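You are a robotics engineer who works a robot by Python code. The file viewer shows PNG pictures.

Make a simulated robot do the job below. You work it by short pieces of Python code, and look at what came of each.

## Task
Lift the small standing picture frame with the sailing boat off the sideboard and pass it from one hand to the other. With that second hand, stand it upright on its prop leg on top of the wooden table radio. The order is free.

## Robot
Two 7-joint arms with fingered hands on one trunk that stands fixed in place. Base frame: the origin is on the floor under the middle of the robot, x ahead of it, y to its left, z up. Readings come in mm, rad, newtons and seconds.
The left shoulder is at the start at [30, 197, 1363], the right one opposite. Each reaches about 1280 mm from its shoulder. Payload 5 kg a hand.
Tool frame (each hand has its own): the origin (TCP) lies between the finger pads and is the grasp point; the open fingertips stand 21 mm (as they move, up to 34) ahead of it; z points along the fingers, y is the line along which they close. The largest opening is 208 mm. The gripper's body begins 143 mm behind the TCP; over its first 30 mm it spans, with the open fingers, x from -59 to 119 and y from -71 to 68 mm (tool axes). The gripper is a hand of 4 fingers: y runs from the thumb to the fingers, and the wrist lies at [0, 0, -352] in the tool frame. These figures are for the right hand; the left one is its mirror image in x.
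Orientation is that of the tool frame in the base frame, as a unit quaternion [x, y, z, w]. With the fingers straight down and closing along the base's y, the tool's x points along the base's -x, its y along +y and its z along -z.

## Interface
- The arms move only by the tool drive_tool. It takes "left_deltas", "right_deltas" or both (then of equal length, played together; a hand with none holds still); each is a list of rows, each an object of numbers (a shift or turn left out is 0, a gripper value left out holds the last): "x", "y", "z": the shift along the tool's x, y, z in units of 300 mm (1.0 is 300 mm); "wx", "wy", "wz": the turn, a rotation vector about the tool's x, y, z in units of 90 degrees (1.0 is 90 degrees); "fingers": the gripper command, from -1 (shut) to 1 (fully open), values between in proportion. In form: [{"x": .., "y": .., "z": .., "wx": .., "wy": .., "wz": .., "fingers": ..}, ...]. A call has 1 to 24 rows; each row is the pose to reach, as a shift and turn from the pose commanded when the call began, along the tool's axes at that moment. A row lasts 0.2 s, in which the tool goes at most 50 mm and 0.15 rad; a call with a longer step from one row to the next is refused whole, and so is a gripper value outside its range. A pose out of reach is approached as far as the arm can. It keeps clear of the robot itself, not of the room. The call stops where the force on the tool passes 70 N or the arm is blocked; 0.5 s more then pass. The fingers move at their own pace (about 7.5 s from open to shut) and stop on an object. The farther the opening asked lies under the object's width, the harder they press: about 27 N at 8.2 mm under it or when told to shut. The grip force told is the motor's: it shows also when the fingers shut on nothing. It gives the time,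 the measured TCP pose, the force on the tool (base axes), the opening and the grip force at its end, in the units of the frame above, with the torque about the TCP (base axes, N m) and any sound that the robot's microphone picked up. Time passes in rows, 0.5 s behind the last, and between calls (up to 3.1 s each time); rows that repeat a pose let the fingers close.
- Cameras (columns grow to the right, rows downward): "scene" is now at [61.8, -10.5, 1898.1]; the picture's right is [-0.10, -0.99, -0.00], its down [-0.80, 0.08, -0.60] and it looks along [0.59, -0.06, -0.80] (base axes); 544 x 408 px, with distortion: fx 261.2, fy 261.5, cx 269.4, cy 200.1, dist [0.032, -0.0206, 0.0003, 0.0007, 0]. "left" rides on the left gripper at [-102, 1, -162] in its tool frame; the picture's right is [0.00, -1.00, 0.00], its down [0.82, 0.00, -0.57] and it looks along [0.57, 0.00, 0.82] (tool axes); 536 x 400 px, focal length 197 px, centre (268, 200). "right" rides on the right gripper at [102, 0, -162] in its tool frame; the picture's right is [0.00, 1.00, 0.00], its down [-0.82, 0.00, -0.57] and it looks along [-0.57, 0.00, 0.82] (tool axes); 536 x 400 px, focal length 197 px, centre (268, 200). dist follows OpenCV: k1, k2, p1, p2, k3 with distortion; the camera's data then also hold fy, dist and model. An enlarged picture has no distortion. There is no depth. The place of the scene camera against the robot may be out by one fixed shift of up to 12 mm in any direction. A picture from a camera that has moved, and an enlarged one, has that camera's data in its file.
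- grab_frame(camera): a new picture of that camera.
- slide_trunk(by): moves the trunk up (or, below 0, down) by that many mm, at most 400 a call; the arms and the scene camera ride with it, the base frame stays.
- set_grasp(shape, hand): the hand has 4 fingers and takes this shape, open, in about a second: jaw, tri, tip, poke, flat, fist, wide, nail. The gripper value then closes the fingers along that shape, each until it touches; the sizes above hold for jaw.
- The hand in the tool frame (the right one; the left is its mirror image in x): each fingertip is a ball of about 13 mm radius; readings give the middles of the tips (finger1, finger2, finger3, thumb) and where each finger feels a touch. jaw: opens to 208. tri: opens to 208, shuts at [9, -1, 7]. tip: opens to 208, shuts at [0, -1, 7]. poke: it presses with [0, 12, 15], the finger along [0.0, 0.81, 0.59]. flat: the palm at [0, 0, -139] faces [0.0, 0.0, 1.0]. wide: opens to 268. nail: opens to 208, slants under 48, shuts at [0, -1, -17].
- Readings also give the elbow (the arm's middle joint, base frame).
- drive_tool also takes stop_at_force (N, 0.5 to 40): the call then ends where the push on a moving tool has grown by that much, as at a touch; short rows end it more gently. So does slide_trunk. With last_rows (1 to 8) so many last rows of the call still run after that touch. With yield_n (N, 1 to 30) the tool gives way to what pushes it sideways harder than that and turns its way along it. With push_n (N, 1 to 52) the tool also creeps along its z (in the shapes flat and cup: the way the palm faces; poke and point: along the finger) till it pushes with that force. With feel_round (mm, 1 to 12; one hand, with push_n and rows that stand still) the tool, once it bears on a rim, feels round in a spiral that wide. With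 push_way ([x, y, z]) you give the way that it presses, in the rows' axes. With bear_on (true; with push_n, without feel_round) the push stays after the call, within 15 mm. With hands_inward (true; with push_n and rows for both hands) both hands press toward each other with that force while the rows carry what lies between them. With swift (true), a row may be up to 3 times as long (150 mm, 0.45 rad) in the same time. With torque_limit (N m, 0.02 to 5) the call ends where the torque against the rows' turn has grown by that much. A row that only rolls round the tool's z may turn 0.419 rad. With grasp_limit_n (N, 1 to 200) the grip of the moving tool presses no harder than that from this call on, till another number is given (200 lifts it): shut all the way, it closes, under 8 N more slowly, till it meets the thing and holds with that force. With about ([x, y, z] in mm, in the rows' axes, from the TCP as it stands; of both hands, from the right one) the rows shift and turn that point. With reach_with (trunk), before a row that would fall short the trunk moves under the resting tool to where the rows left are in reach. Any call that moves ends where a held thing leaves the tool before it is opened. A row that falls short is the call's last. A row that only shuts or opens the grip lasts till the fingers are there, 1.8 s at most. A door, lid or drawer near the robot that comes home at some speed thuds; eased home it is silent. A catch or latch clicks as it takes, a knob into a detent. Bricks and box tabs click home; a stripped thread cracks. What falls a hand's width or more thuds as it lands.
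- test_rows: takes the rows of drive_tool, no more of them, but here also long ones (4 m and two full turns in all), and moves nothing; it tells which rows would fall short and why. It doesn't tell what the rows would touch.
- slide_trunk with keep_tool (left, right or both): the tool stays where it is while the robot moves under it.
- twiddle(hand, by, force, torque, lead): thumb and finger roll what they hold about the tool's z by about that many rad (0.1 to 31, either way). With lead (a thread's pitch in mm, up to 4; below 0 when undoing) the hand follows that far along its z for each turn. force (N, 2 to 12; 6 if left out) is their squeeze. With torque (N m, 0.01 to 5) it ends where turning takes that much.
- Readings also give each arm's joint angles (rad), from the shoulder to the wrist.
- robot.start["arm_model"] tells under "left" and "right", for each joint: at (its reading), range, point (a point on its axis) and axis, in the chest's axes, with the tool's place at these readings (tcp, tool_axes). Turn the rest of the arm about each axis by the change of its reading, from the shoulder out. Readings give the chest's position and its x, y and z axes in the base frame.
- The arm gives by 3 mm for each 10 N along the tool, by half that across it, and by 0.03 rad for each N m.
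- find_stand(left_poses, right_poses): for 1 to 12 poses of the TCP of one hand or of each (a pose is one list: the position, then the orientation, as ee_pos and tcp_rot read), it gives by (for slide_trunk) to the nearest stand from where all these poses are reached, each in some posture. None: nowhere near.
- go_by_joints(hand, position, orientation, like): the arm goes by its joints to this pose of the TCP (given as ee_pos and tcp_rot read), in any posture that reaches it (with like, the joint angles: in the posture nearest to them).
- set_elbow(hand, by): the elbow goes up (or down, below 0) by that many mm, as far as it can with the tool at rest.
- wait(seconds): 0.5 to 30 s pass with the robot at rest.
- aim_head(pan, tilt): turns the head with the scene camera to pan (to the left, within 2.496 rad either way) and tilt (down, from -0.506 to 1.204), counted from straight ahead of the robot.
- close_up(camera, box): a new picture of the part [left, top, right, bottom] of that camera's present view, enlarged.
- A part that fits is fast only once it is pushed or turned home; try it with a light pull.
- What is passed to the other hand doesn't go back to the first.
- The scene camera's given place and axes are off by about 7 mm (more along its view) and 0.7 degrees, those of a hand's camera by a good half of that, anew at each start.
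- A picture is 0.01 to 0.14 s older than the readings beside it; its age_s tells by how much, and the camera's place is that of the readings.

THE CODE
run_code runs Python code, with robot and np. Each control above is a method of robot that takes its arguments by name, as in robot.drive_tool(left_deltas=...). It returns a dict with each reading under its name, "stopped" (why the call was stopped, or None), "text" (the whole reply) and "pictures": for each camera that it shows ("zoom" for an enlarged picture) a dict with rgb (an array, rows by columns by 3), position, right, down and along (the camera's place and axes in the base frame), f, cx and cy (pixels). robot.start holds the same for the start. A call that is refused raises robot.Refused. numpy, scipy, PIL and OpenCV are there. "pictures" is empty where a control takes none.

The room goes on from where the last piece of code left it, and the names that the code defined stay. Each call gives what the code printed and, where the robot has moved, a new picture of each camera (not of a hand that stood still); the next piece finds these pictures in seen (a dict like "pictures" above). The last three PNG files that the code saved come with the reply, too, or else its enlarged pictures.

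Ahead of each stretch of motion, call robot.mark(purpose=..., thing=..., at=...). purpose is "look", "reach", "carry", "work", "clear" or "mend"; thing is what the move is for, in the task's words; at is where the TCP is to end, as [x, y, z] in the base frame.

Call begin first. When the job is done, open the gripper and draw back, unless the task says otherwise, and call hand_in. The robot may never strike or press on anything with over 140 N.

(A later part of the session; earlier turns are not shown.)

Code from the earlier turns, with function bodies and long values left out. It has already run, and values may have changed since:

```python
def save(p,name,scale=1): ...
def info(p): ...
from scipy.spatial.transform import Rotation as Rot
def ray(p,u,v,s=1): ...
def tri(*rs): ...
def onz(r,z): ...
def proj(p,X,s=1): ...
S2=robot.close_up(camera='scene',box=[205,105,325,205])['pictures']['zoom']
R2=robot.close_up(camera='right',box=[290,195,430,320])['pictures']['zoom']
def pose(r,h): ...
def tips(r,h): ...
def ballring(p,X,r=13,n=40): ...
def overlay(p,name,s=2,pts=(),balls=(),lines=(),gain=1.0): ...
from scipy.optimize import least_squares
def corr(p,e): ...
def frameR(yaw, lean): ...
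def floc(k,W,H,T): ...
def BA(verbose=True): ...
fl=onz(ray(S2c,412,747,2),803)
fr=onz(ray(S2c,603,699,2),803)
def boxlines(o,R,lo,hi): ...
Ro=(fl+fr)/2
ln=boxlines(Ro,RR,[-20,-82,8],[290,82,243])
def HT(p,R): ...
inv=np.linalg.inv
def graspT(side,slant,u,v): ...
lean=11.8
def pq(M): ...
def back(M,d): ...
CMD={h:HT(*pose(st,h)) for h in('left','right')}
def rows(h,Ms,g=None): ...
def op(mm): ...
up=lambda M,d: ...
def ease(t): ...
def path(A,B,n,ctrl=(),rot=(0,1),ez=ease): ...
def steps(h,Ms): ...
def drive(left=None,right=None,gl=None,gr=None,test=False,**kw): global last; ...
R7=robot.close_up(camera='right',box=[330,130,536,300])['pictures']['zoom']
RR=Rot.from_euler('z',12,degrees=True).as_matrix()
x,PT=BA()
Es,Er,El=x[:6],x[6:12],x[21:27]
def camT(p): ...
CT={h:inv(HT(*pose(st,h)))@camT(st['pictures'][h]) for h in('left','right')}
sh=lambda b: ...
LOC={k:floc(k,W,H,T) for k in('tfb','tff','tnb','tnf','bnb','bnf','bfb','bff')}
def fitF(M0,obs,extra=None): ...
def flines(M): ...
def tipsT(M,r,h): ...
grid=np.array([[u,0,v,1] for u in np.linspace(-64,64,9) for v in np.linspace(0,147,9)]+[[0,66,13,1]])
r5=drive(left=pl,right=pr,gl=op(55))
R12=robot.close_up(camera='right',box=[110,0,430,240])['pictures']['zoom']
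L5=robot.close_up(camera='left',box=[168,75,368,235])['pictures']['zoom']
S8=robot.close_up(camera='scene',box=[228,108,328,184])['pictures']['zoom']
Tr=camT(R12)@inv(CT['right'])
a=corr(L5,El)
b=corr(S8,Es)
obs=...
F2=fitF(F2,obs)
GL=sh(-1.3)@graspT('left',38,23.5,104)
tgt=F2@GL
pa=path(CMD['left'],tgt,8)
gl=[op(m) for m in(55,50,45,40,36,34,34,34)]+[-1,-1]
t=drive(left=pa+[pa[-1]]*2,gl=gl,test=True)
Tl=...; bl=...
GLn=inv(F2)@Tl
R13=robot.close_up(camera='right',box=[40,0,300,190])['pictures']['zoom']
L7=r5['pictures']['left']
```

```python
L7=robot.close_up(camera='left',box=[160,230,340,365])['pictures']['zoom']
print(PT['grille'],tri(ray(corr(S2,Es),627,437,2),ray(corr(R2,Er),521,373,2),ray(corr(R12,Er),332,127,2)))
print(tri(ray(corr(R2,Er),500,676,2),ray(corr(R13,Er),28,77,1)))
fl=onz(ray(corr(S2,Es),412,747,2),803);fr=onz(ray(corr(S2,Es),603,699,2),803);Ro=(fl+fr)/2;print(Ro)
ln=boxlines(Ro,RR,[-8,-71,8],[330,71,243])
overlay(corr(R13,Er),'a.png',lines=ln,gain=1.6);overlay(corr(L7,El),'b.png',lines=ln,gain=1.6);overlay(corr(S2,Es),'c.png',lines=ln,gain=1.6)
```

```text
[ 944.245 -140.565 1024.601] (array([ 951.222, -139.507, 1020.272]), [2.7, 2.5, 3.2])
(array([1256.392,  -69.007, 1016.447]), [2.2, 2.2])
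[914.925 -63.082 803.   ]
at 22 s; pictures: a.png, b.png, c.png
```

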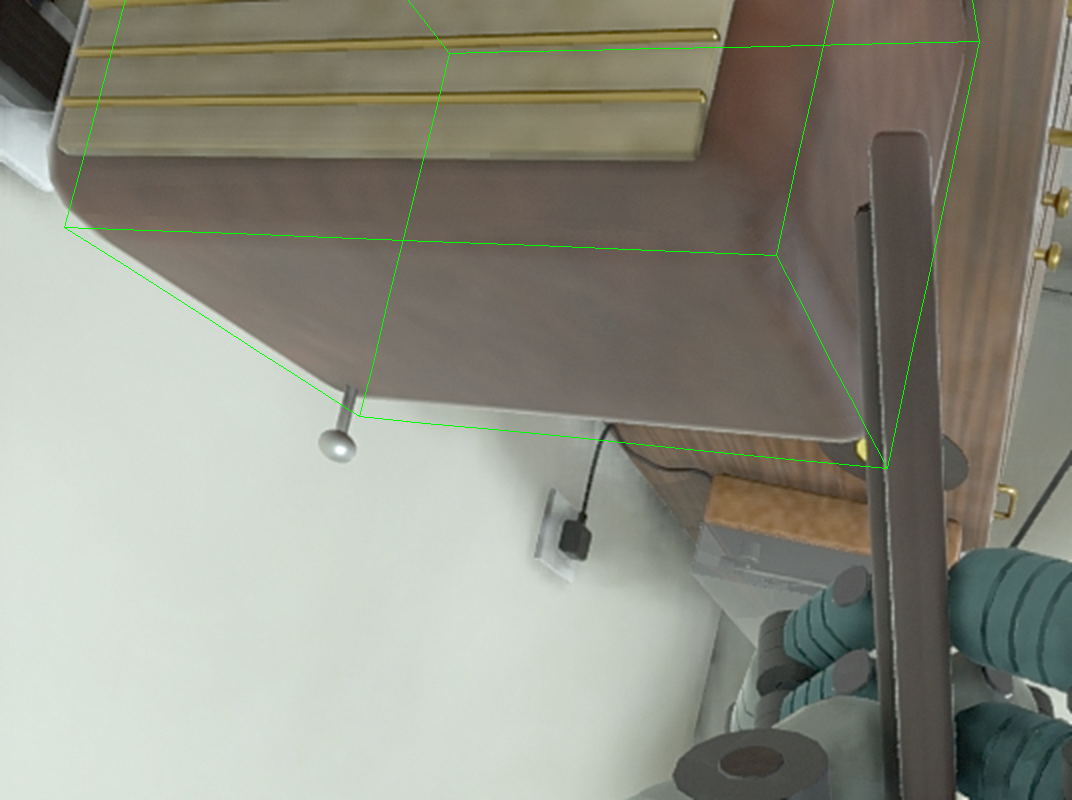

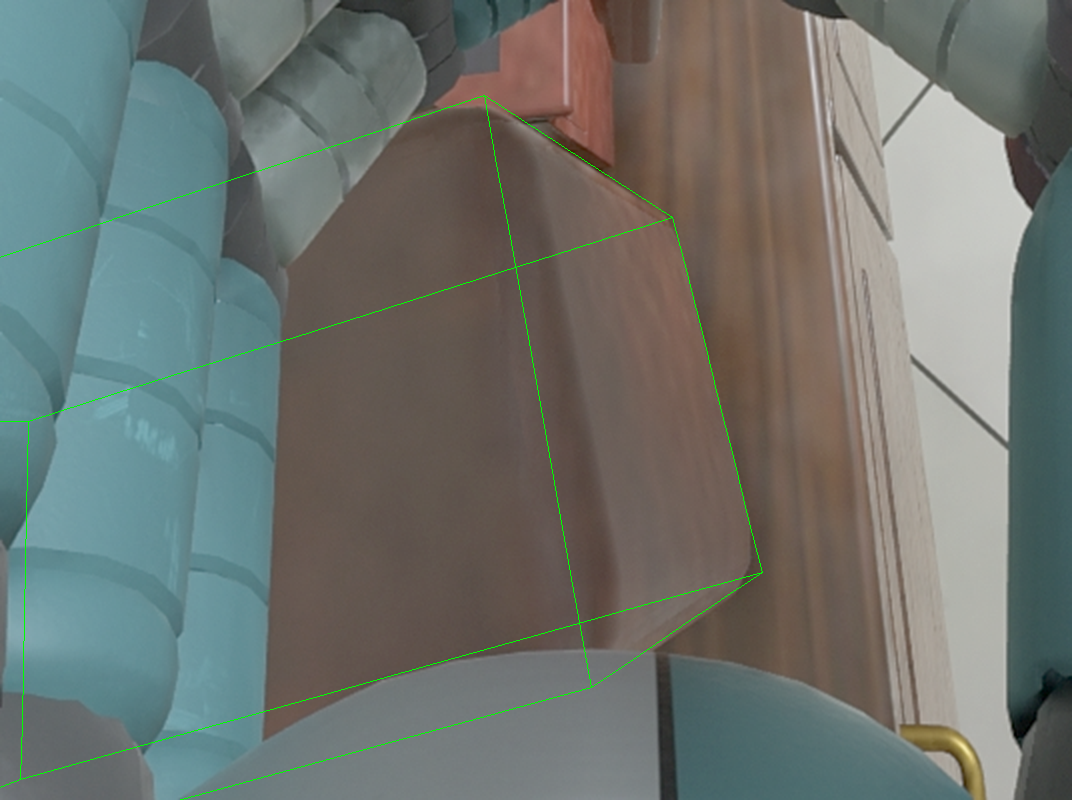

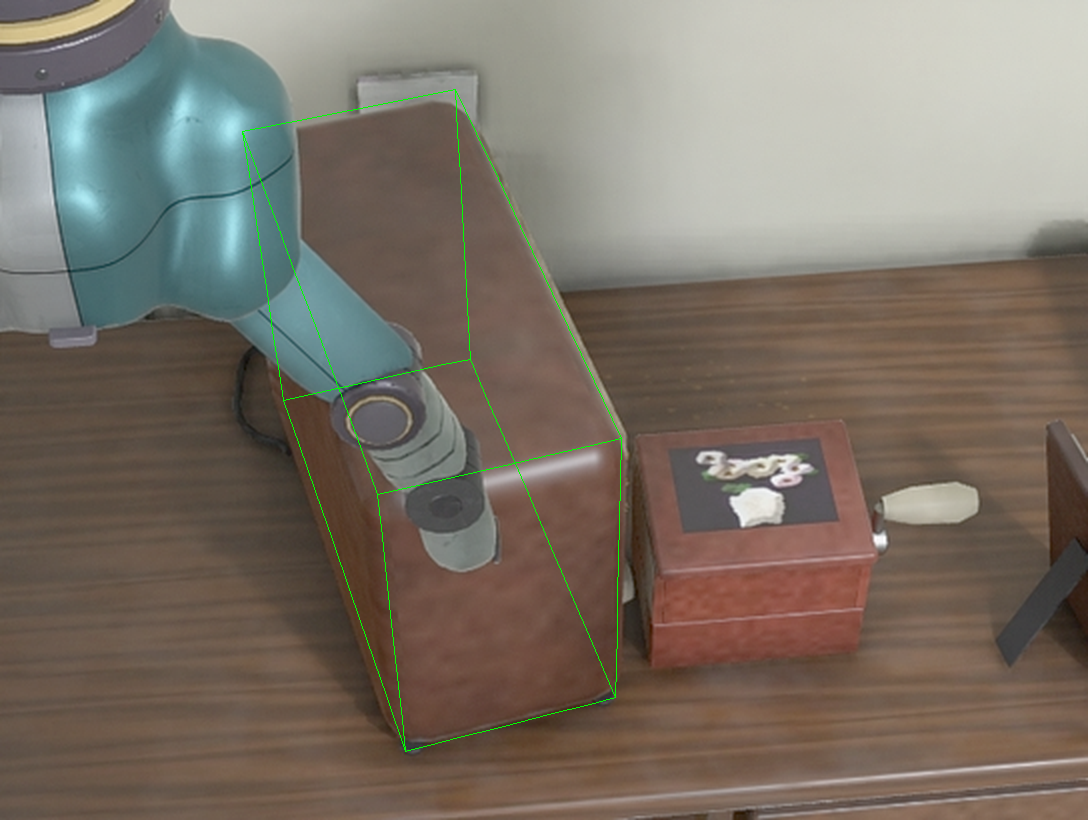

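```python
sil=[(corr(R13,Er),[(130,258),(280,355),(450,403),(800,436),(950,130),(51,170)]),(corr(L7,El),[(430,114),(600,175),(715,420),(700,620),(480,107)]),
(corr(S2,Es),[(360,115),(340,600),(310,520),(624,600),(510,718),(458,108)]),(corr(R7,Er),[(1045,600),(1062,450),(920,742),(1014,733)]),(corr(S8,Es),[(70,241),(511,700),(130,720)])]
rays=[ray(im,*uv,2) for im,l in sil for uv in l];ts=np.arange(100,1700,1.0)[:,None]
def rr(p):
    R=Rot.from_euler('z',p[0],degrees=True).as_matrix();lo=np.array([p[1],p[2],p[3]]);hi=np.array([p[4],p[5],p[6]]);r=p[7];out=[]
    for o,d in rays:
        q=np.abs((o+ts*d-Ro)@R-(lo+hi)/2)-((hi-lo)/2-r)
        out.append((np.linalg.norm(np.maximum(q,0),axis=1)+np.minimum(q.max(1),0)-r).min())
    return np.r_[out,(p[7]-14)/4]
s=least_squares(rr,[12,-8,-72,8,350,76,233,14],loss='soft_l1',diff_step=1e-3);print(s.x,np.round(s.fun,1));RB=s.x
RR=Rot.from_euler('z',RB[0],degrees=True).as_matrix();ztop=Ro[2]+RB[6];print(ztop)
# footprint: back bottom edge at +5, leg foot at +67 behind the frame's origin
FP=HT(Ro+RR@[135,(RB[2]+RB[5])/2+33,RB[6]+1.2],frameR(RB[0]+180,lean))
print(pq(FP@GLn))
```

```text
[ 12.581  -6.761 -78.999   4.07  348.111  76.433 232.941  14.007] [  2.3   2.2  -2.   -0.5  -2.4  -0.   -0.1   0.4  -0.9  -0.5  -1.1  -1.4   2.7   3.6   1.   -0.1  -1.    2.1   1.5   0.7  -0.  -30.2   0.7  -0.7   0. ]
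1035.9406552686269
[np.float64(1014.1112173554334), np.float64(-31.808548352628147), np.float64(1143.9127975343201), np.float64(-0.0538510823783427), np.float64(0.8932166161659008), np.float64(0.14025529834269707), np.float64(0.423783658036291)]
at 22 s; pictures: none, as the robot has not moved
```

```python
A=CMD['right'];B=HT([750,-440,1310],A[:3,:3])
pr=[A]+path(A,B,12,[back(A,130)[:3,3]])
t=drive(right=pr,gr=op(55),test=True)
if 'every row is in reach' in t['text']:
    robot.mark(purpose='clear',thing='picture frame with the sailing boat',at=list(B[:3,3]))
    r7=drive(right=pr,gr=[op(45)]+[op(70)]*12)
    L8=robot.close_up(camera='left',box=[108,50,428,290])['pictures']['zoom']
    S10=robot.close_up(camera='scene',box=[238,108,338,184])['pictures']['zoom']
    Tl=camT(L8)@inv(CT['left']);F3=Tl@inv(GLn)
    overlay(corr(L8,El),'b.png',lines=flines(F3),gain=1.5)
    overlay(corr(S10,Es),'c.png',lines=flines(F3),gain=1.7)
```

```text
R steps (np.float64(32.52384828625384), 8.793521893898036e-17)
every row is in reach
right fingertips at the last pose, as now bent (base frame): [[741.0, -458.0, 1273.0], [735.0, -435.0, 1302.0], [731.0, -412.0, 1331.0], [768.0, -438.0, 1311.0]]
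R steps (np.float64(32.52384828625384), 8.793521893898036e-17)
clock: 26.4
left_ee_pos: [839.2, -140.0, 1189.3]
left_tcp_rot: [0.661, 0.54, -0.291, 0.432]
left_force: [0.6, 0.1, 1.1]
left_moment: [0.1, -0.01, -0.06]
left_opening: 8.0
left_gripper_force: 26.6
left_shape: jaw
left_fingertips: [[-36.4, 16.2, 8.1], [0.1, 15.4, 8.2], [37.0, 16.1, 8.1], [0.2, -17.6, 4.7]]
left_touch: [[-37.1, 6.6, 7.6], [-0.6, 5.8, 7.9], [36.9, 6.4, 6.9], [0.3, -6.2, 6.2]]
left_joint angles: [0.428, 1.119, 0.817, 1.342, 0.045, 0.757, -0.281]
left_elbow: [445.5, 405.5, 1481.4]
right_ee_pos: [749.6, -440.5, 1310.2]
right_tcp_rot: [0.664, -0.601, -0.244, -0.372]
right_force: [-0.5, 0.0, -0.8]
right_moment: [0.02, -0.03, 0.0]
right_opening: 69.0
right_gripper_force: 0.1
right_shape: jaw
right_fingertips: [[36.5, 47.9, 8.3], [0.8, 47.9, 8.5], [-37.0, 48.5, 8.9], [0.2, -50.0, 5.5]]
right_joint angles: [0.476, 0.738, -0.206, 0.923, -2.471, -1.721, -0.749]
right_elbow: [336.0, -467.2, 1610.1]
right joints allow a turn about the tool's z of: [3.84, -2.443]
trunk travel left (down, up): [-215.0, 275.0]
chest position: [6.3, -2.5, 1361.0]
chest axes: [[1.0, -0.0001, -0.0049], [0.0001, 1.0, 0.0015], [0.0049, -0.0015, 1.0]]
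head pan, tilt: [-0.099, 0.927]
right err(tool) [ 0.089  0.351 -0.565] [-0.174  0.067  0.144]
at 26 s; pictures: scene, right, b.png, c.png
```

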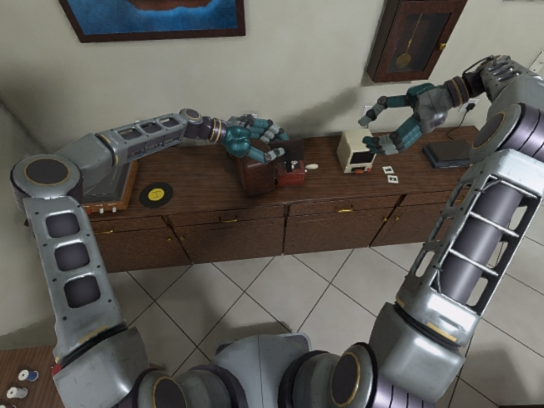

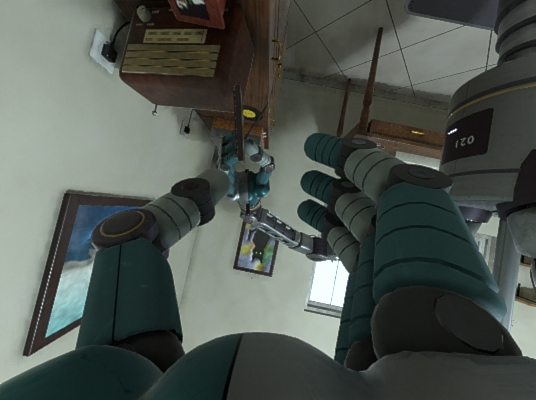

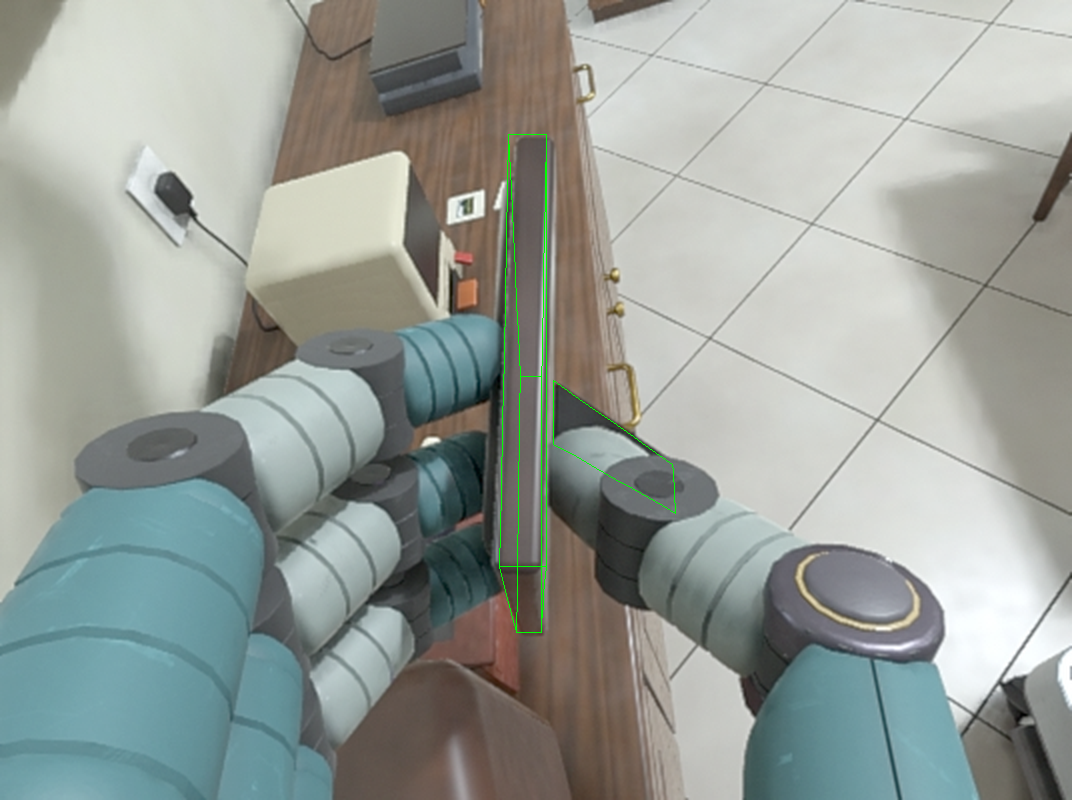

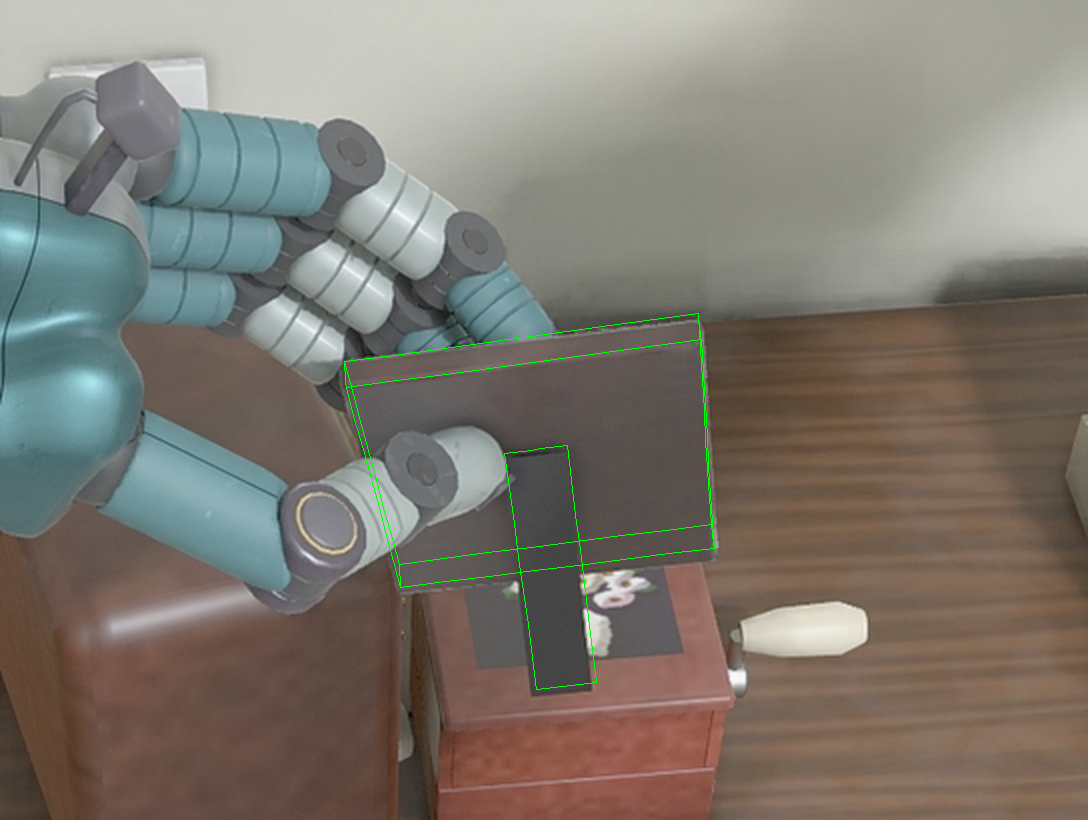

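```python
a=corr(L8,El);b=corr(S10,Es)
obs=[(a,k,uv,3) for k,uv in dict(tnf=(516,138),tnb=(556,138),tff=(497,569),tfb=(546,569),bff=(518,633),bfb=(547,633),ltn=(556,381)).items()]
obs+=[(b,k,uv,4) for k,uv in dict(tff=(344,361),tnf=(700,319),tnb=(703,345),bnb=(718,560),bfb=(401,595),lbf=(531,695),lbn=(591,690),ltn=(567,451)).items()]
F3=fitF(F3,obs);GLn=inv(F3)@Tl
A=CMD['left'];B=up(FP@GLn,20)
pl=path(A,B,24,[B[:3,3]+[-40,-25,45]],rot=(0,0.97))
print([int((M@inv(GLn)@grid.T)[2].min()-ztop) for M in pl])
t=drive(left=pl,test=True)
if 'every row is in reach' in t['text']:
    robot.mark(purpose='carry',thing='picture frame with the sailing boat',at=list((FP@GLn)[:3,3]))
    r8=drive(left=pl)
    L9=robot.close_up(camera='left',box=[108,50,428,290])['pictures']['zoom']
    Tl=camT(L9)@inv(CT['left']);F4=Tl@inv(GLn)
    def zoomat(cam,X,w):
        u,v=proj(robot.grab_frame(camera=cam)['pictures'][cam],X)[0];h=w*0.75
        return robot.close_up(camera=cam,box=[max(0,int(u-w)),max(0,int(v-h)),int(u+w),int(v+h)])['pictures']['zoom']
    S11=zoomat('scene',F4[:3,3]+[0,0,60],50);R14=zoomat('right',F4[:3,3]+[0,-20,55],65)
    top=boxlines(Ro,RR,[RB[1]+14,RB[2]+14,RB[6]-.01],[RB[4]-14,RB[5]-14,RB[6]])
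    overlay(corr(L9,El),'a.png',lines=flines(F4)+top,gain=1.5)
    overlay(corr(S11,Es),'b.png',lines=flines(F4)+top,gain=1.7)
    overlay(corr(R14,Er),'c.png',lines=flines(F4)+top,gain=1.7)
```

```text
d [ 0.178  3.213 -0.778  0.921  0.039 -1.22 ] sd [0.671 0.927 0.752 0.397 0.303 0.343] 
res [ 0.2 -0.2 -0.7 -0.1  0.2 -0.4 -0.7 -0.   1.  -0.1 -0.6  0.1  1.   0.5  0.1  0.3 -0.4  0.4 -0.6  0.3 -0.9 -0.3 -0.1 -0.6  0.6  0.3  0.5 -0.  -0.1 -0.   0.
  0.1 -0.   0.   0.  -0. ]
[45, 45, 46, 46, 47, 48, 49, 49, 49, 49, 48, 47, 45, 43, 41, 38, 35, 32, 29, 27, 24, 22, 20, 20]
L steps (np.float64(14.493438107214185), 0.1226451488758552)
every row is in reach
left fingertips at the last pose, as now bent (base frame): [[1039.0, -12.0, 1192.0], [1016.0, -11.0, 1163.0], [992.0, -11.0, 1135.0], [1021.0, -45.0, 1158.0]]
L steps (np.float64(14.493438107214185), 0.1226451488758552)
clock: 31.5
left_ee_pos: [1014.1, -30.0, 1165.2]
left_tcp_rot: [-0.06, 0.891, 0.148, 0.425]
left_force: [0.1, -0.3, -3.1]
left_moment: [-0.02, 0.02, 0.03]
left_opening: 8.3
left_gripper_force: 27.4
left_shape: jaw
left_fingertips: [[-36.4, 16.2, 8.1], [0.1, 15.4, 8.2], [37.0, 16.1, 8.1], [0.2, -17.6, 4.7]]
left_touch: [[-36.7, 6.6, 7.3], [-0.3, 6.2, 7.7], [36.6, 5.1, 8.0], [-0.2, -5.7, 5.9]]
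left_joint angles: [-0.33, 1.091, 0.157, 1.276, 1.44, -0.944, 0.028]
left_elbow: [449.3, 118.3, 1586.2]
right_ee_pos: [749.7, -440.6, 1308.9]
right_tcp_rot: [0.664, -0.602, -0.242, -0.372]
right_force: [-0.2, -0.1, -0.5]
right_moment: [-0.04, 0.0, 0.0]
right_opening: 69.0
right_gripper_force: 0.0
right_shape: jaw
right_fingertips: [[36.5, 47.9, 8.3], [0.8, 47.9, 8.5], [-37.0, 48.5, 8.9], [0.2, -50.0, 5.5]]
right_joint angles: [0.473, 0.733, -0.208, 0.929, -2.471, -1.717, -0.749]
right_elbow: [338.4, -469.6, 1611.6]
left joints allow a turn about the tool's z of: [2.967, -2.967]
trunk travel left (down, up): [-215.0, 275.0]
chest position: [8.4, -3.0, 1361.3]
chest axes: [[1.0, 0.0, -0.0051], [0.0, 1.0, 0.0024], [0.0051, -0.0024, 1.0]]
head pan, tilt: [-0.099, 0.927]
left err(tool) [-0.161  1.209  0.116] [ 0.409 -0.215 -0.265]
at 31 s; pictures: scene, left, a.png, b.png, c.png
```

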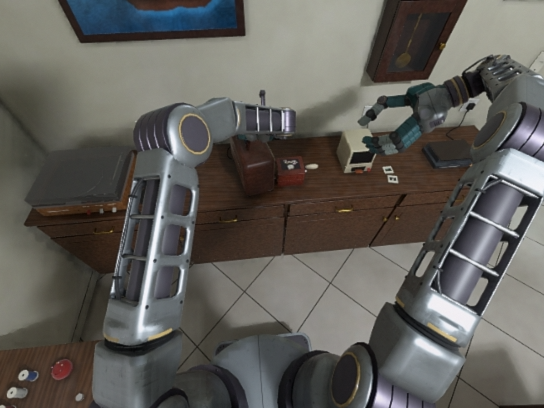

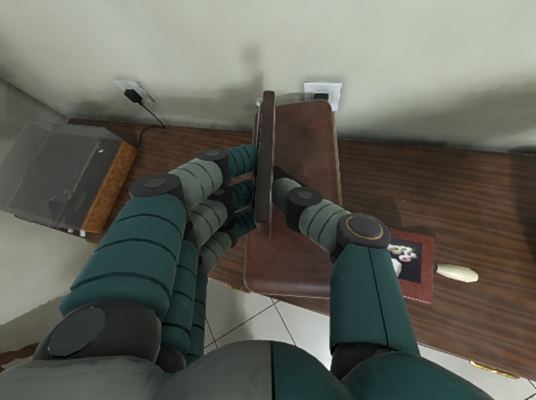

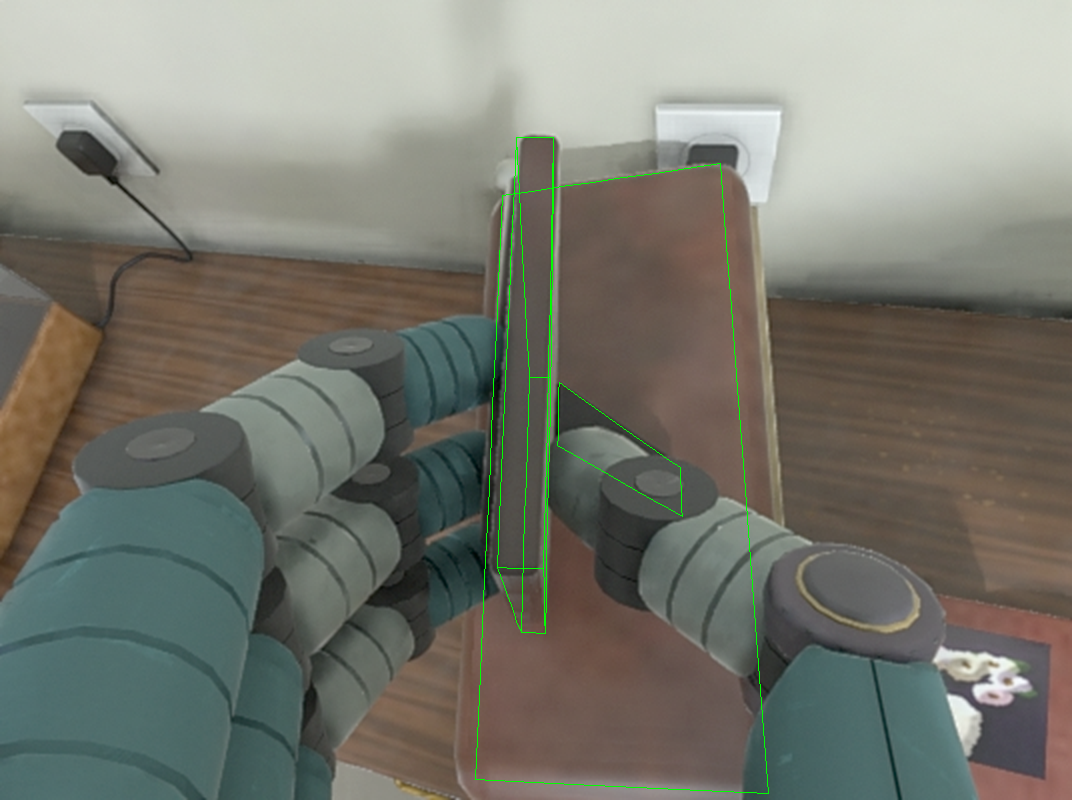

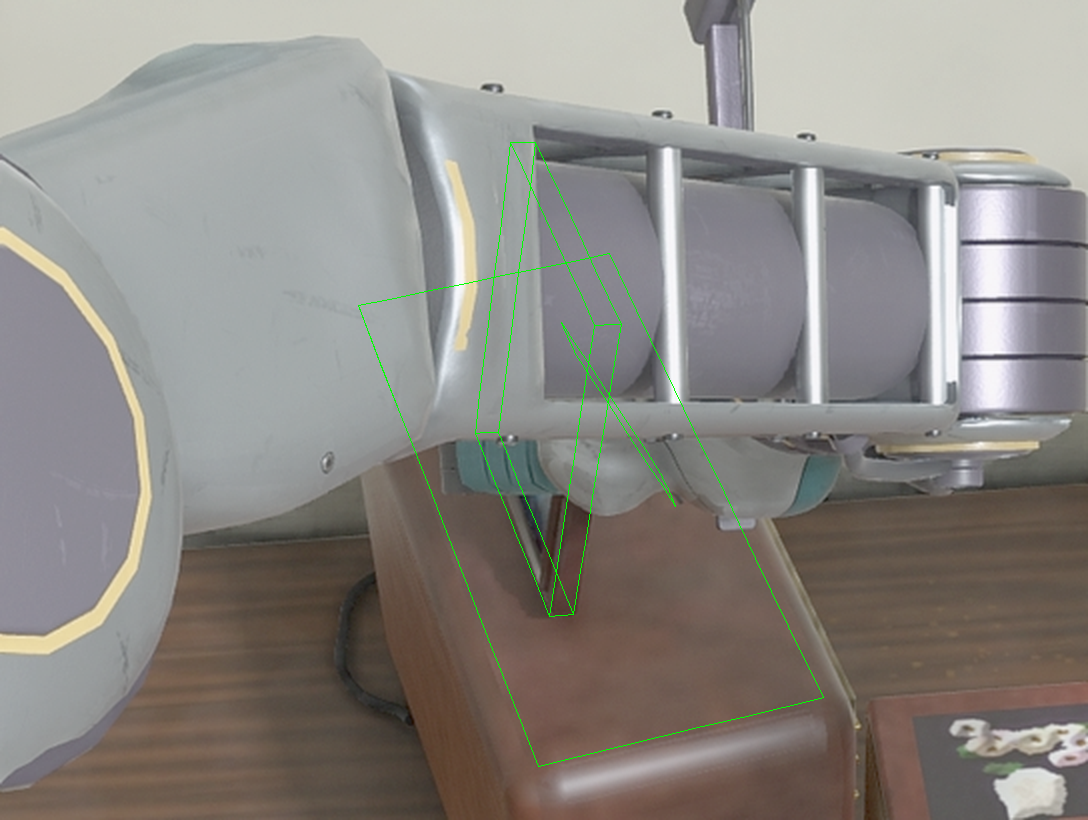

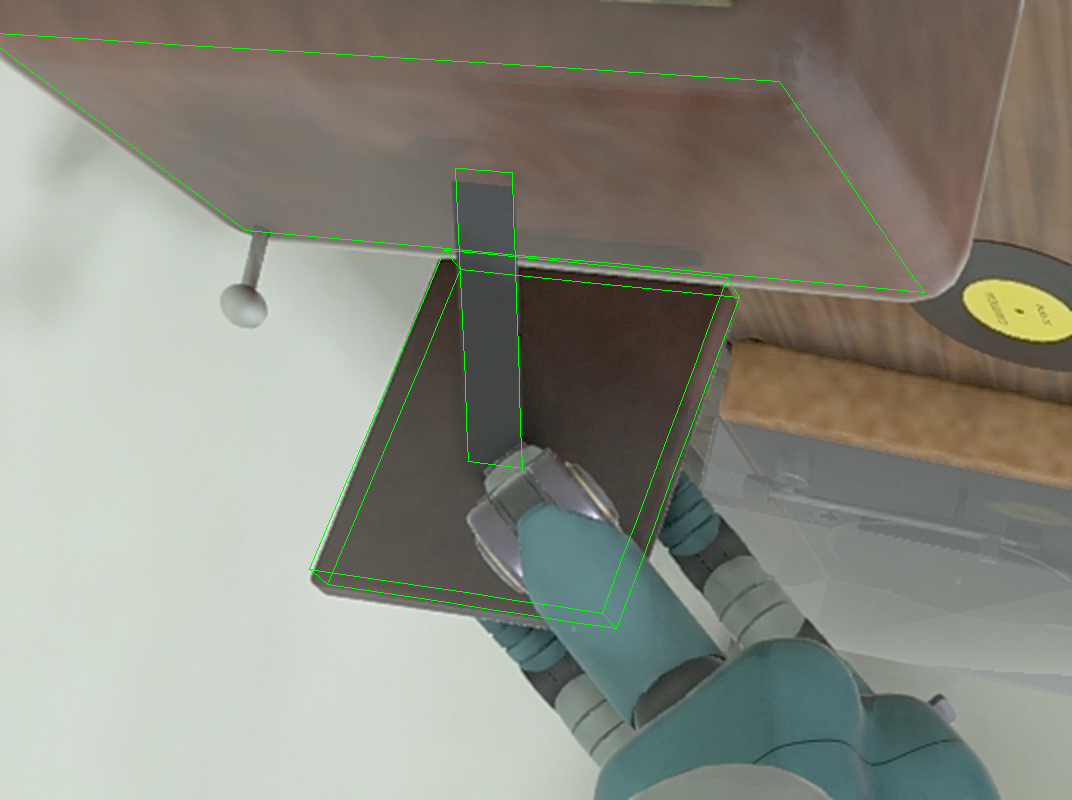

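```python
A=CMD['left']
pl=[up(A,-d) for d in [3,7,11,14,16,18,20,22,24,26,28,30,32]]
robot.mark(purpose='carry',thing='picture frame with the sailing boat',at=list(up(A,-21)[:3,3]))
r9=drive(left=pl,stop_at_force=3)
def look():
    global Tl,F4,L9,R14
    L9=robot.close_up(camera='left',box=[108,50,428,290])['pictures']['zoom']
    Tl=camT(L9)@inv(CT['left']);F4=Tl@inv(GLn)
    R14=zoomat('right',F4[:3,3]+[0,-20,55],50)
    overlay(corr(L9,El),'a.png',lines=flines(F4)+top,gain=1.5)
    overlay(corr(R14,Er),'c.png',pts=[(F4@np.r_[v,1])[:3] for v in LOC.values()],gain=1.7)
    print({k:round((F4@np.r_[LOC[k],1])[2]-ztop,1) for k in('bnb','bfb','lbn','lbf')})
look()
```

```text
L steps (np.float64(4.0), 0.0)
clock: 33.3
left_ee_pos: [1014.2, -31.1, 1149.1]
left_tcp_rot: [-0.062, 0.892, 0.15, 0.422]
left_force: [0.2, 0.4, -2.2]
left_moment: [-0.01, 0.04, 0.0]
left_opening: 8.2
left_gripper_force: 27.4
left_shape: jaw
left_fingertips: [[-36.4, 16.2, 8.1], [0.1, 15.4, 8.2], [37.0, 16.1, 8.1], [0.2, -17.6, 4.7]]
left_touch: [[-37.3, 6.2, 6.7], [0.3, 6.9, 8.2], [37.5, 5.7, 7.9], [0.2, -6.1, 6.0]]
left_joint angles: [-0.328, 1.114, 0.152, 1.265, 1.433, -0.946, 0.044]
left_elbow: [452.9, 118.1, 1577.7]
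right_ee_pos: [749.7, -440.7, 1308.8]
right_tcp_rot: [0.664, -0.601, -0.245, -0.372]
right_force: [0.1, -0.4, 0.0]
right_moment: [0.01, -0.02, -0.03]
right_opening: 69.0
right_gripper_force: 0.1
right_shape: jaw
right_fingertips: [[36.5, 47.9, 8.3], [0.8, 47.9, 8.5], [-37.0, 48.5, 8.9], [0.2, -50.0, 5.5]]
right_joint angles: [0.473, 0.735, -0.208, 0.929, -2.471, -1.719, -0.747]
right_elbow: [338.4, -469.6, 1611.6]
left joints allow a turn about the tool's z of: [2.967, -2.967]
trunk travel left (down, up): [-216.0, 274.0]
chest position: [8.3, -3.1, 1361.2]
chest axes: [[1.0, 0.0, -0.005], [0.0, 1.0, 0.0025], [0.005, -0.0025, 1.0]]
head pan, tilt: [-0.099, 0.927]
stopped in row 7 (left hand): the force on the tool changed by as much as was asked; the commanded pose now lies on the row's line, as far along as the tool got
left err(tool) [-12.521   3.651  -9.645] [ 0.105  0.161 -0.314]
{'bnb': np.float64(3.2), 'bfb': np.float64(3.5), 'lbn': np.float64(4.4), 'lbf': np.float64(4.5)}
at 33 s; pictures: scene, left, a.png, c.png
```

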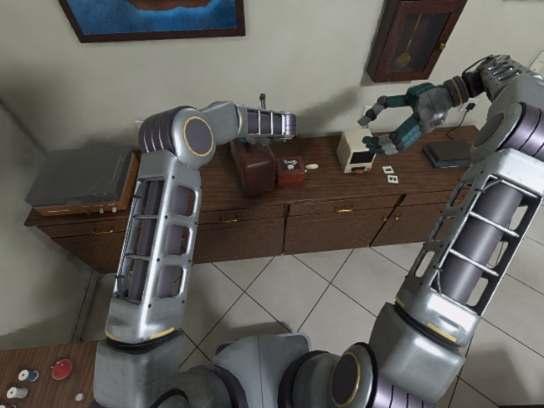

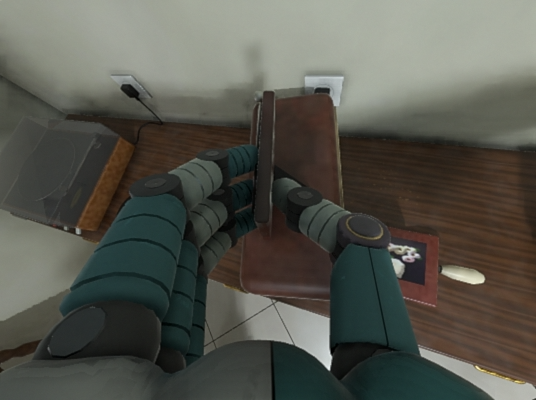

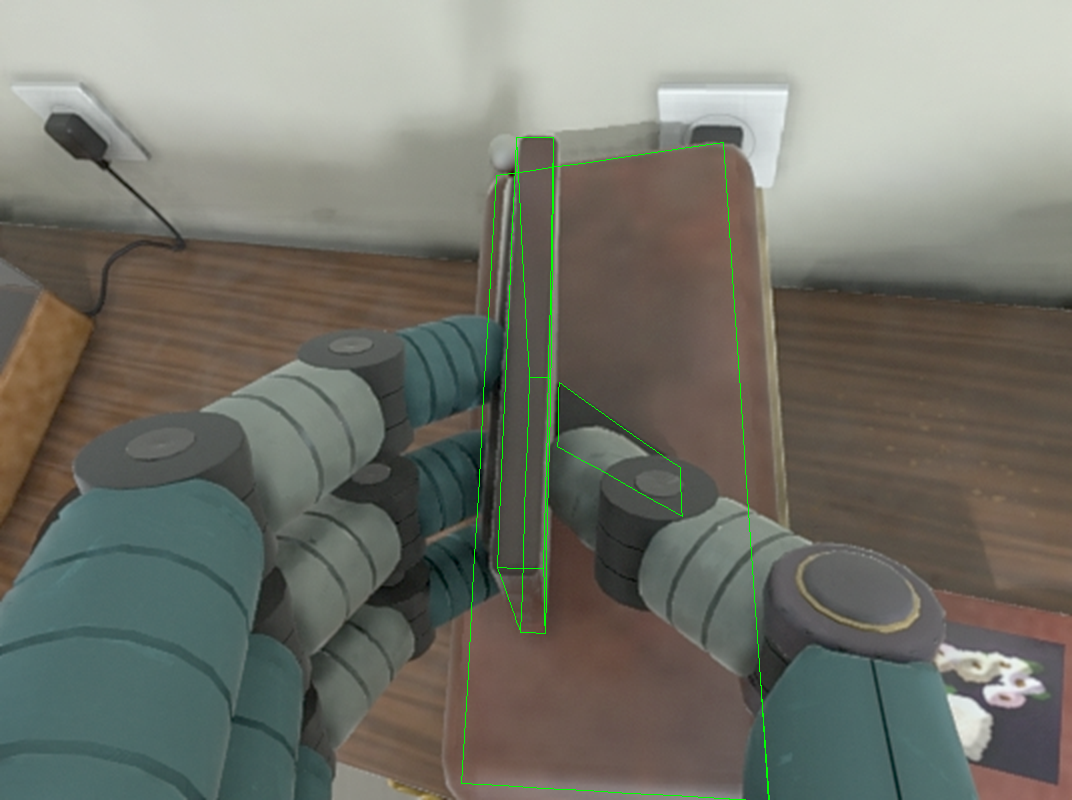

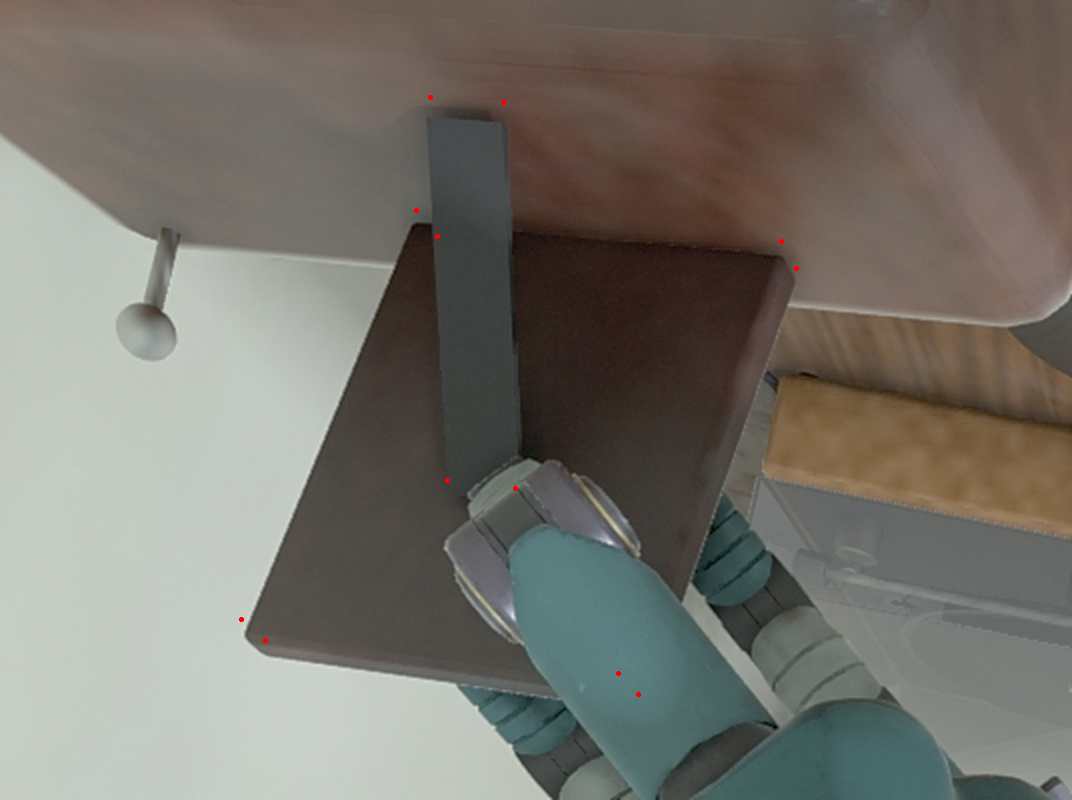

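```python
A=CMD['left'];Fa=A@inv(GLn)
B=up(Fa@HT([0,0,0],Rot.from_euler('x',-1.0,degrees=True).as_matrix())@GLn,-2.5)
robot.mark(purpose='carry',thing='picture frame with the sailing boat',at=list(B[:3,3]))
r10=drive(left=path(A,B,3)+[B]*2)
look()
```

```text
L steps (np.float64(1.6612125811377905), 0.008403437147264601)
clock: 34.4
left_ee_pos: [1014.5, -32.3, 1148.8]
left_tcp_rot: [-0.057, 0.891, 0.159, 0.422]
left_force: [-0.3, -0.3, 4.7]
left_mean force: [0.12, 0.31, 3.77]
left_moment: [0.01, 0.08, -0.02]
left_opening: 8.2
left_gripper_force: 27.0
left_shape: jaw
left_fingertips: [[-36.4, 16.2, 8.1], [0.1, 15.4, 8.2], [37.0, 16.1, 8.1], [0.2, -17.6, 4.7]]
left_touch: [[-37.3, 6.3, 7.1], [0.6, 6.9, 7.0], [36.4, 5.5, 7.7], [-0.5, -6.0, 5.9]]
left_joint angles: [-0.335, 1.127, 0.15, 1.246, 1.44, -0.96, 0.021]
left_elbow: [454.8, 109.6, 1570.8]
right_ee_pos: [749.2, -440.5, 1309.2]
right_tcp_rot: [0.664, -0.601, -0.244, -0.372]
right_force: [0.0, 0.3, -0.2]
right_mean force: [0.01, -0.29, -0.22]
right_moment: [0.0, -0.01, 0.02]
right_opening: 69.0
right_gripper_force: 0.0
right_shape: jaw
right_fingertips: [[36.5, 47.9, 8.3], [0.8, 47.9, 8.5], [-37.0, 48.5, 8.9], [0.2, -50.0, 5.5]]
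right_joint angles: [0.473, 0.735, -0.208, 0.929, -2.471, -1.719, -0.747]
right_elbow: [338.4, -469.6, 1611.6]
left joints allow a turn about the tool's z of: [2.967, -2.967]
trunk travel left (down, up): [-216.0, 274.0]
chest position: [6.4, -3.4, 1361.4]
chest axes: [[1.0, 0.0001, -0.0044], [-0.0001, 1.0, 0.0024], [0.0044, -0.0024, 1.0]]
head pan, tilt: [-0.099, 0.927]
left err(tool) [-1.903  1.226 -1.42 ] [-0.081 -0.175  0.15 ]
{'bnb': np.float64(4.6), 'bfb': np.float64(5.0), 'lbn': np.float64(4.6), 'lbf': np.float64(4.7)}
at 34 s; pictures: scene, a.png, c.png
```

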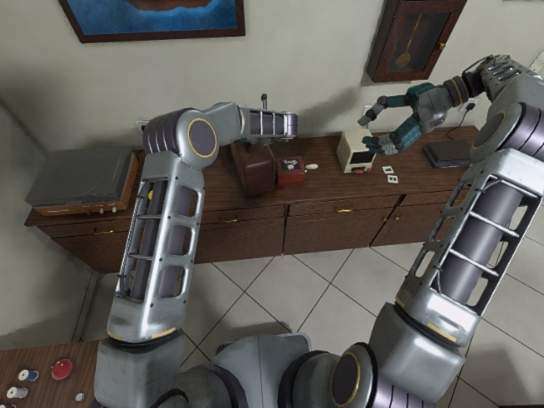

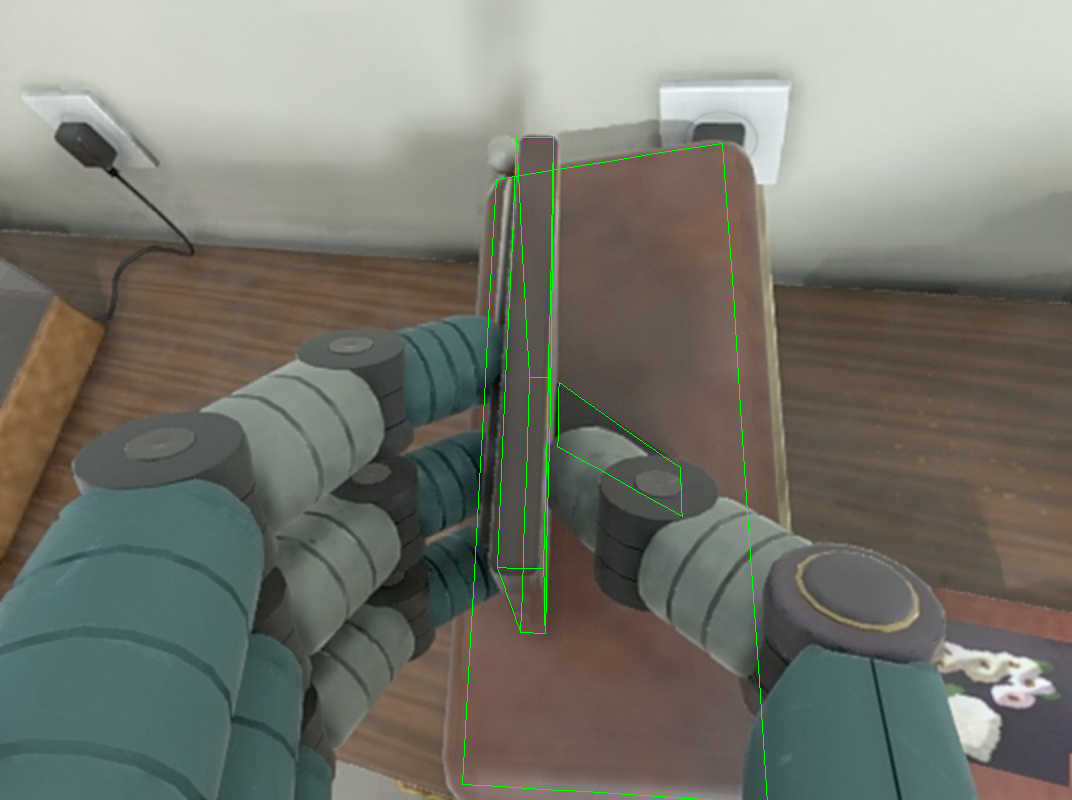

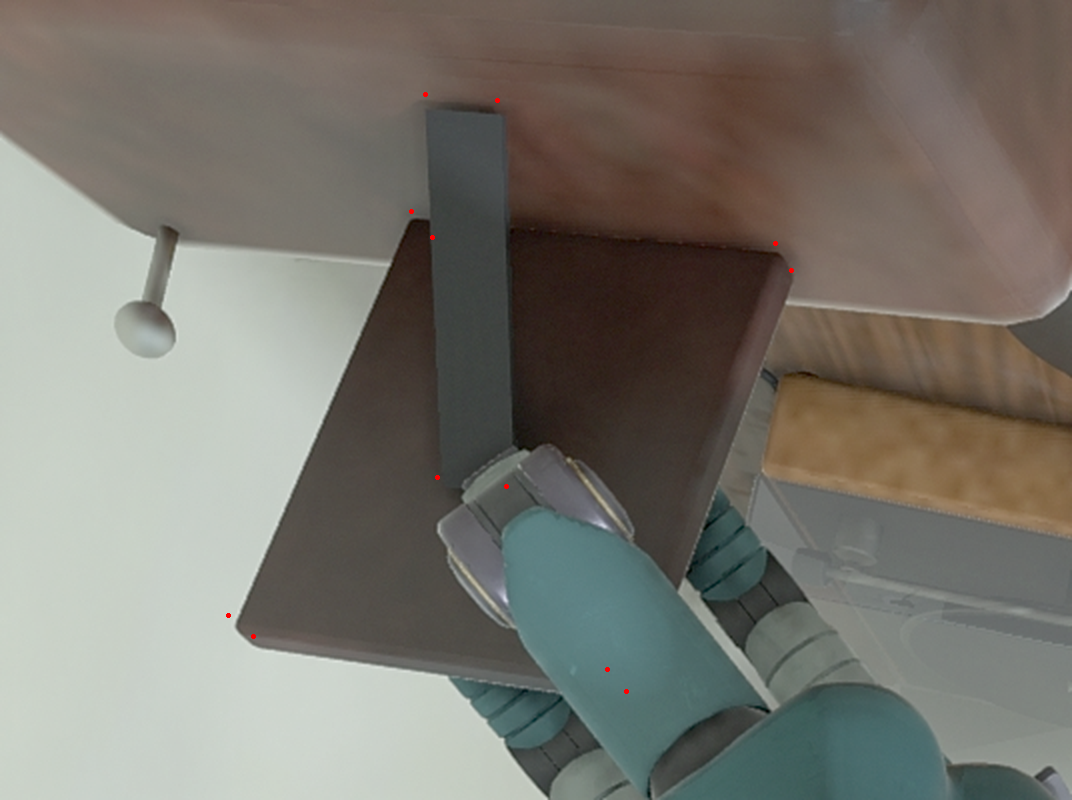

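```python
A=CMD['left'];B=HT([820,50,1310],A[:3,:3])
robot.mark(purpose='clear',thing='picture frame with the sailing boat',at=list(B[:3,3]))
r11=drive(left=[A],gl=op(55))
look()
pl=path(A,B,14,[back(A,130)[:3,3],back(A,210)[:3,3]])
for M in pl[:9]: print((inv(F4)@M@np.array([[-37,42,8,1],[37,42,8,1],[0,-44,6,1]]).T).T[:,:3].round().tolist())
t=drive(left=pl,gl=1,test=True)
```

```text
L steps (np.float64(0.0), 2.4489326063614436e-16)
clock: 36.9
left_ee_pos: [1014.1, -32.4, 1148.9]
left_tcp_rot: [-0.057, 0.891, 0.158, 0.421]
left_force: [-0.2, 0.8, 0.5]
left_mean force: [-0.21, -0.13, 0.32]
left_moment: [0.01, -0.02, 0.0]
left_opening: 54.4
left_gripper_force: 0.0
left_shape: jaw
left_fingertips: [[-36.8, 40.4, 8.8], [-0.7, 39.6, 8.7], [37.2, 40.4, 8.5], [-0.8, -42.3, 5.7]]
left_joint angles: [-0.337, 1.124, 0.15, 1.25, 1.438, -0.958, 0.024]
left_elbow: [454.3, 111.7, 1575.2]
right_ee_pos: [749.6, -440.7, 1308.9]
right_tcp_rot: [0.664, -0.601, -0.244, -0.372]
right_force: [0.0, -0.4, -0.1]
right_mean force: [-0.23, -0.04, 0.03]
right_moment: [-0.03, 0.02, -0.02]
right_opening: 69.0
right_gripper_force: 0.1
right_shape: jaw
right_fingertips: [[36.5, 47.9, 8.3], [0.8, 47.9, 8.5], [-37.0, 48.5, 8.9], [0.2, -50.0, 5.5]]
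right_joint angles: [0.473, 0.735, -0.208, 0.929, -2.471, -1.719, -0.747]
right_elbow: [338.4, -469.6, 1611.6]
left joints allow a turn about the tool's z of: [2.967, -2.967]
trunk travel left (down, up): [-216.0, 274.0]
chest position: [6.9, -3.5, 1361.4]
chest axes: [[1.0, 0.0, -0.0049], [0.0, 1.0, 0.0025], [0.0049, -0.0025, 1.0]]
head pan, tilt: [-0.099, 0.927]
left err(tool) [-1.727  1.25  -1.805] [ 0.014 -0.066  0.12 ]
{'bnb': np.float64(4.7), 'bfb': np.float64(5.1), 'lbn': np.float64(4.8), 'lbf': np.float64(4.8)}
[[8.0, -42.0, 135.0], [54.0, -42.0, 77.0], [31.0, 44.0, 106.0]]
[[21.0, -42.0, 145.0], [66.0, -42.0, 86.0], [43.0, 45.0, 115.0]]
[[39.0, -41.0, 159.0], [84.0, -41.0, 100.0], [61.0, 45.0, 129.0]]
[[60.0, -41.0, 175.0], [106.0, -41.0, 117.0], [82.0, 45.0, 146.0]]
[[83.0, -43.0, 193.0], [129.0, -43.0, 135.0], [105.0, 43.0, 164.0]]
[[106.0, -48.0, 211.0], [151.0, -48.0, 152.0], [128.0, 38.0, 181.0]]
[[126.0, -58.0, 227.0], [171.0, -58.0, 168.0], [148.0, 28.0, 197.0]]
[[143.0, -73.0, 240.0], [189.0, -73.0, 181.0], [165.0, 13.0, 210.0]]
[[156.0, -94.0, 250.0], [202.0, -94.0, 192.0], [179.0, -8.0, 220.0]]
L steps (np.float64(29.197383260083363), 2.8274850560752454e-16)
every row is in reach
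left fingertips at the last pose, as now bent (base frame): [[840.0, 92.0, 1343.0], [816.0, 93.0, 1314.0], [792.0, 94.0, 1286.0], [833.0, 13.0, 1297.0]]
at 37 s; pictures: scene, left, a.png, c.png
```

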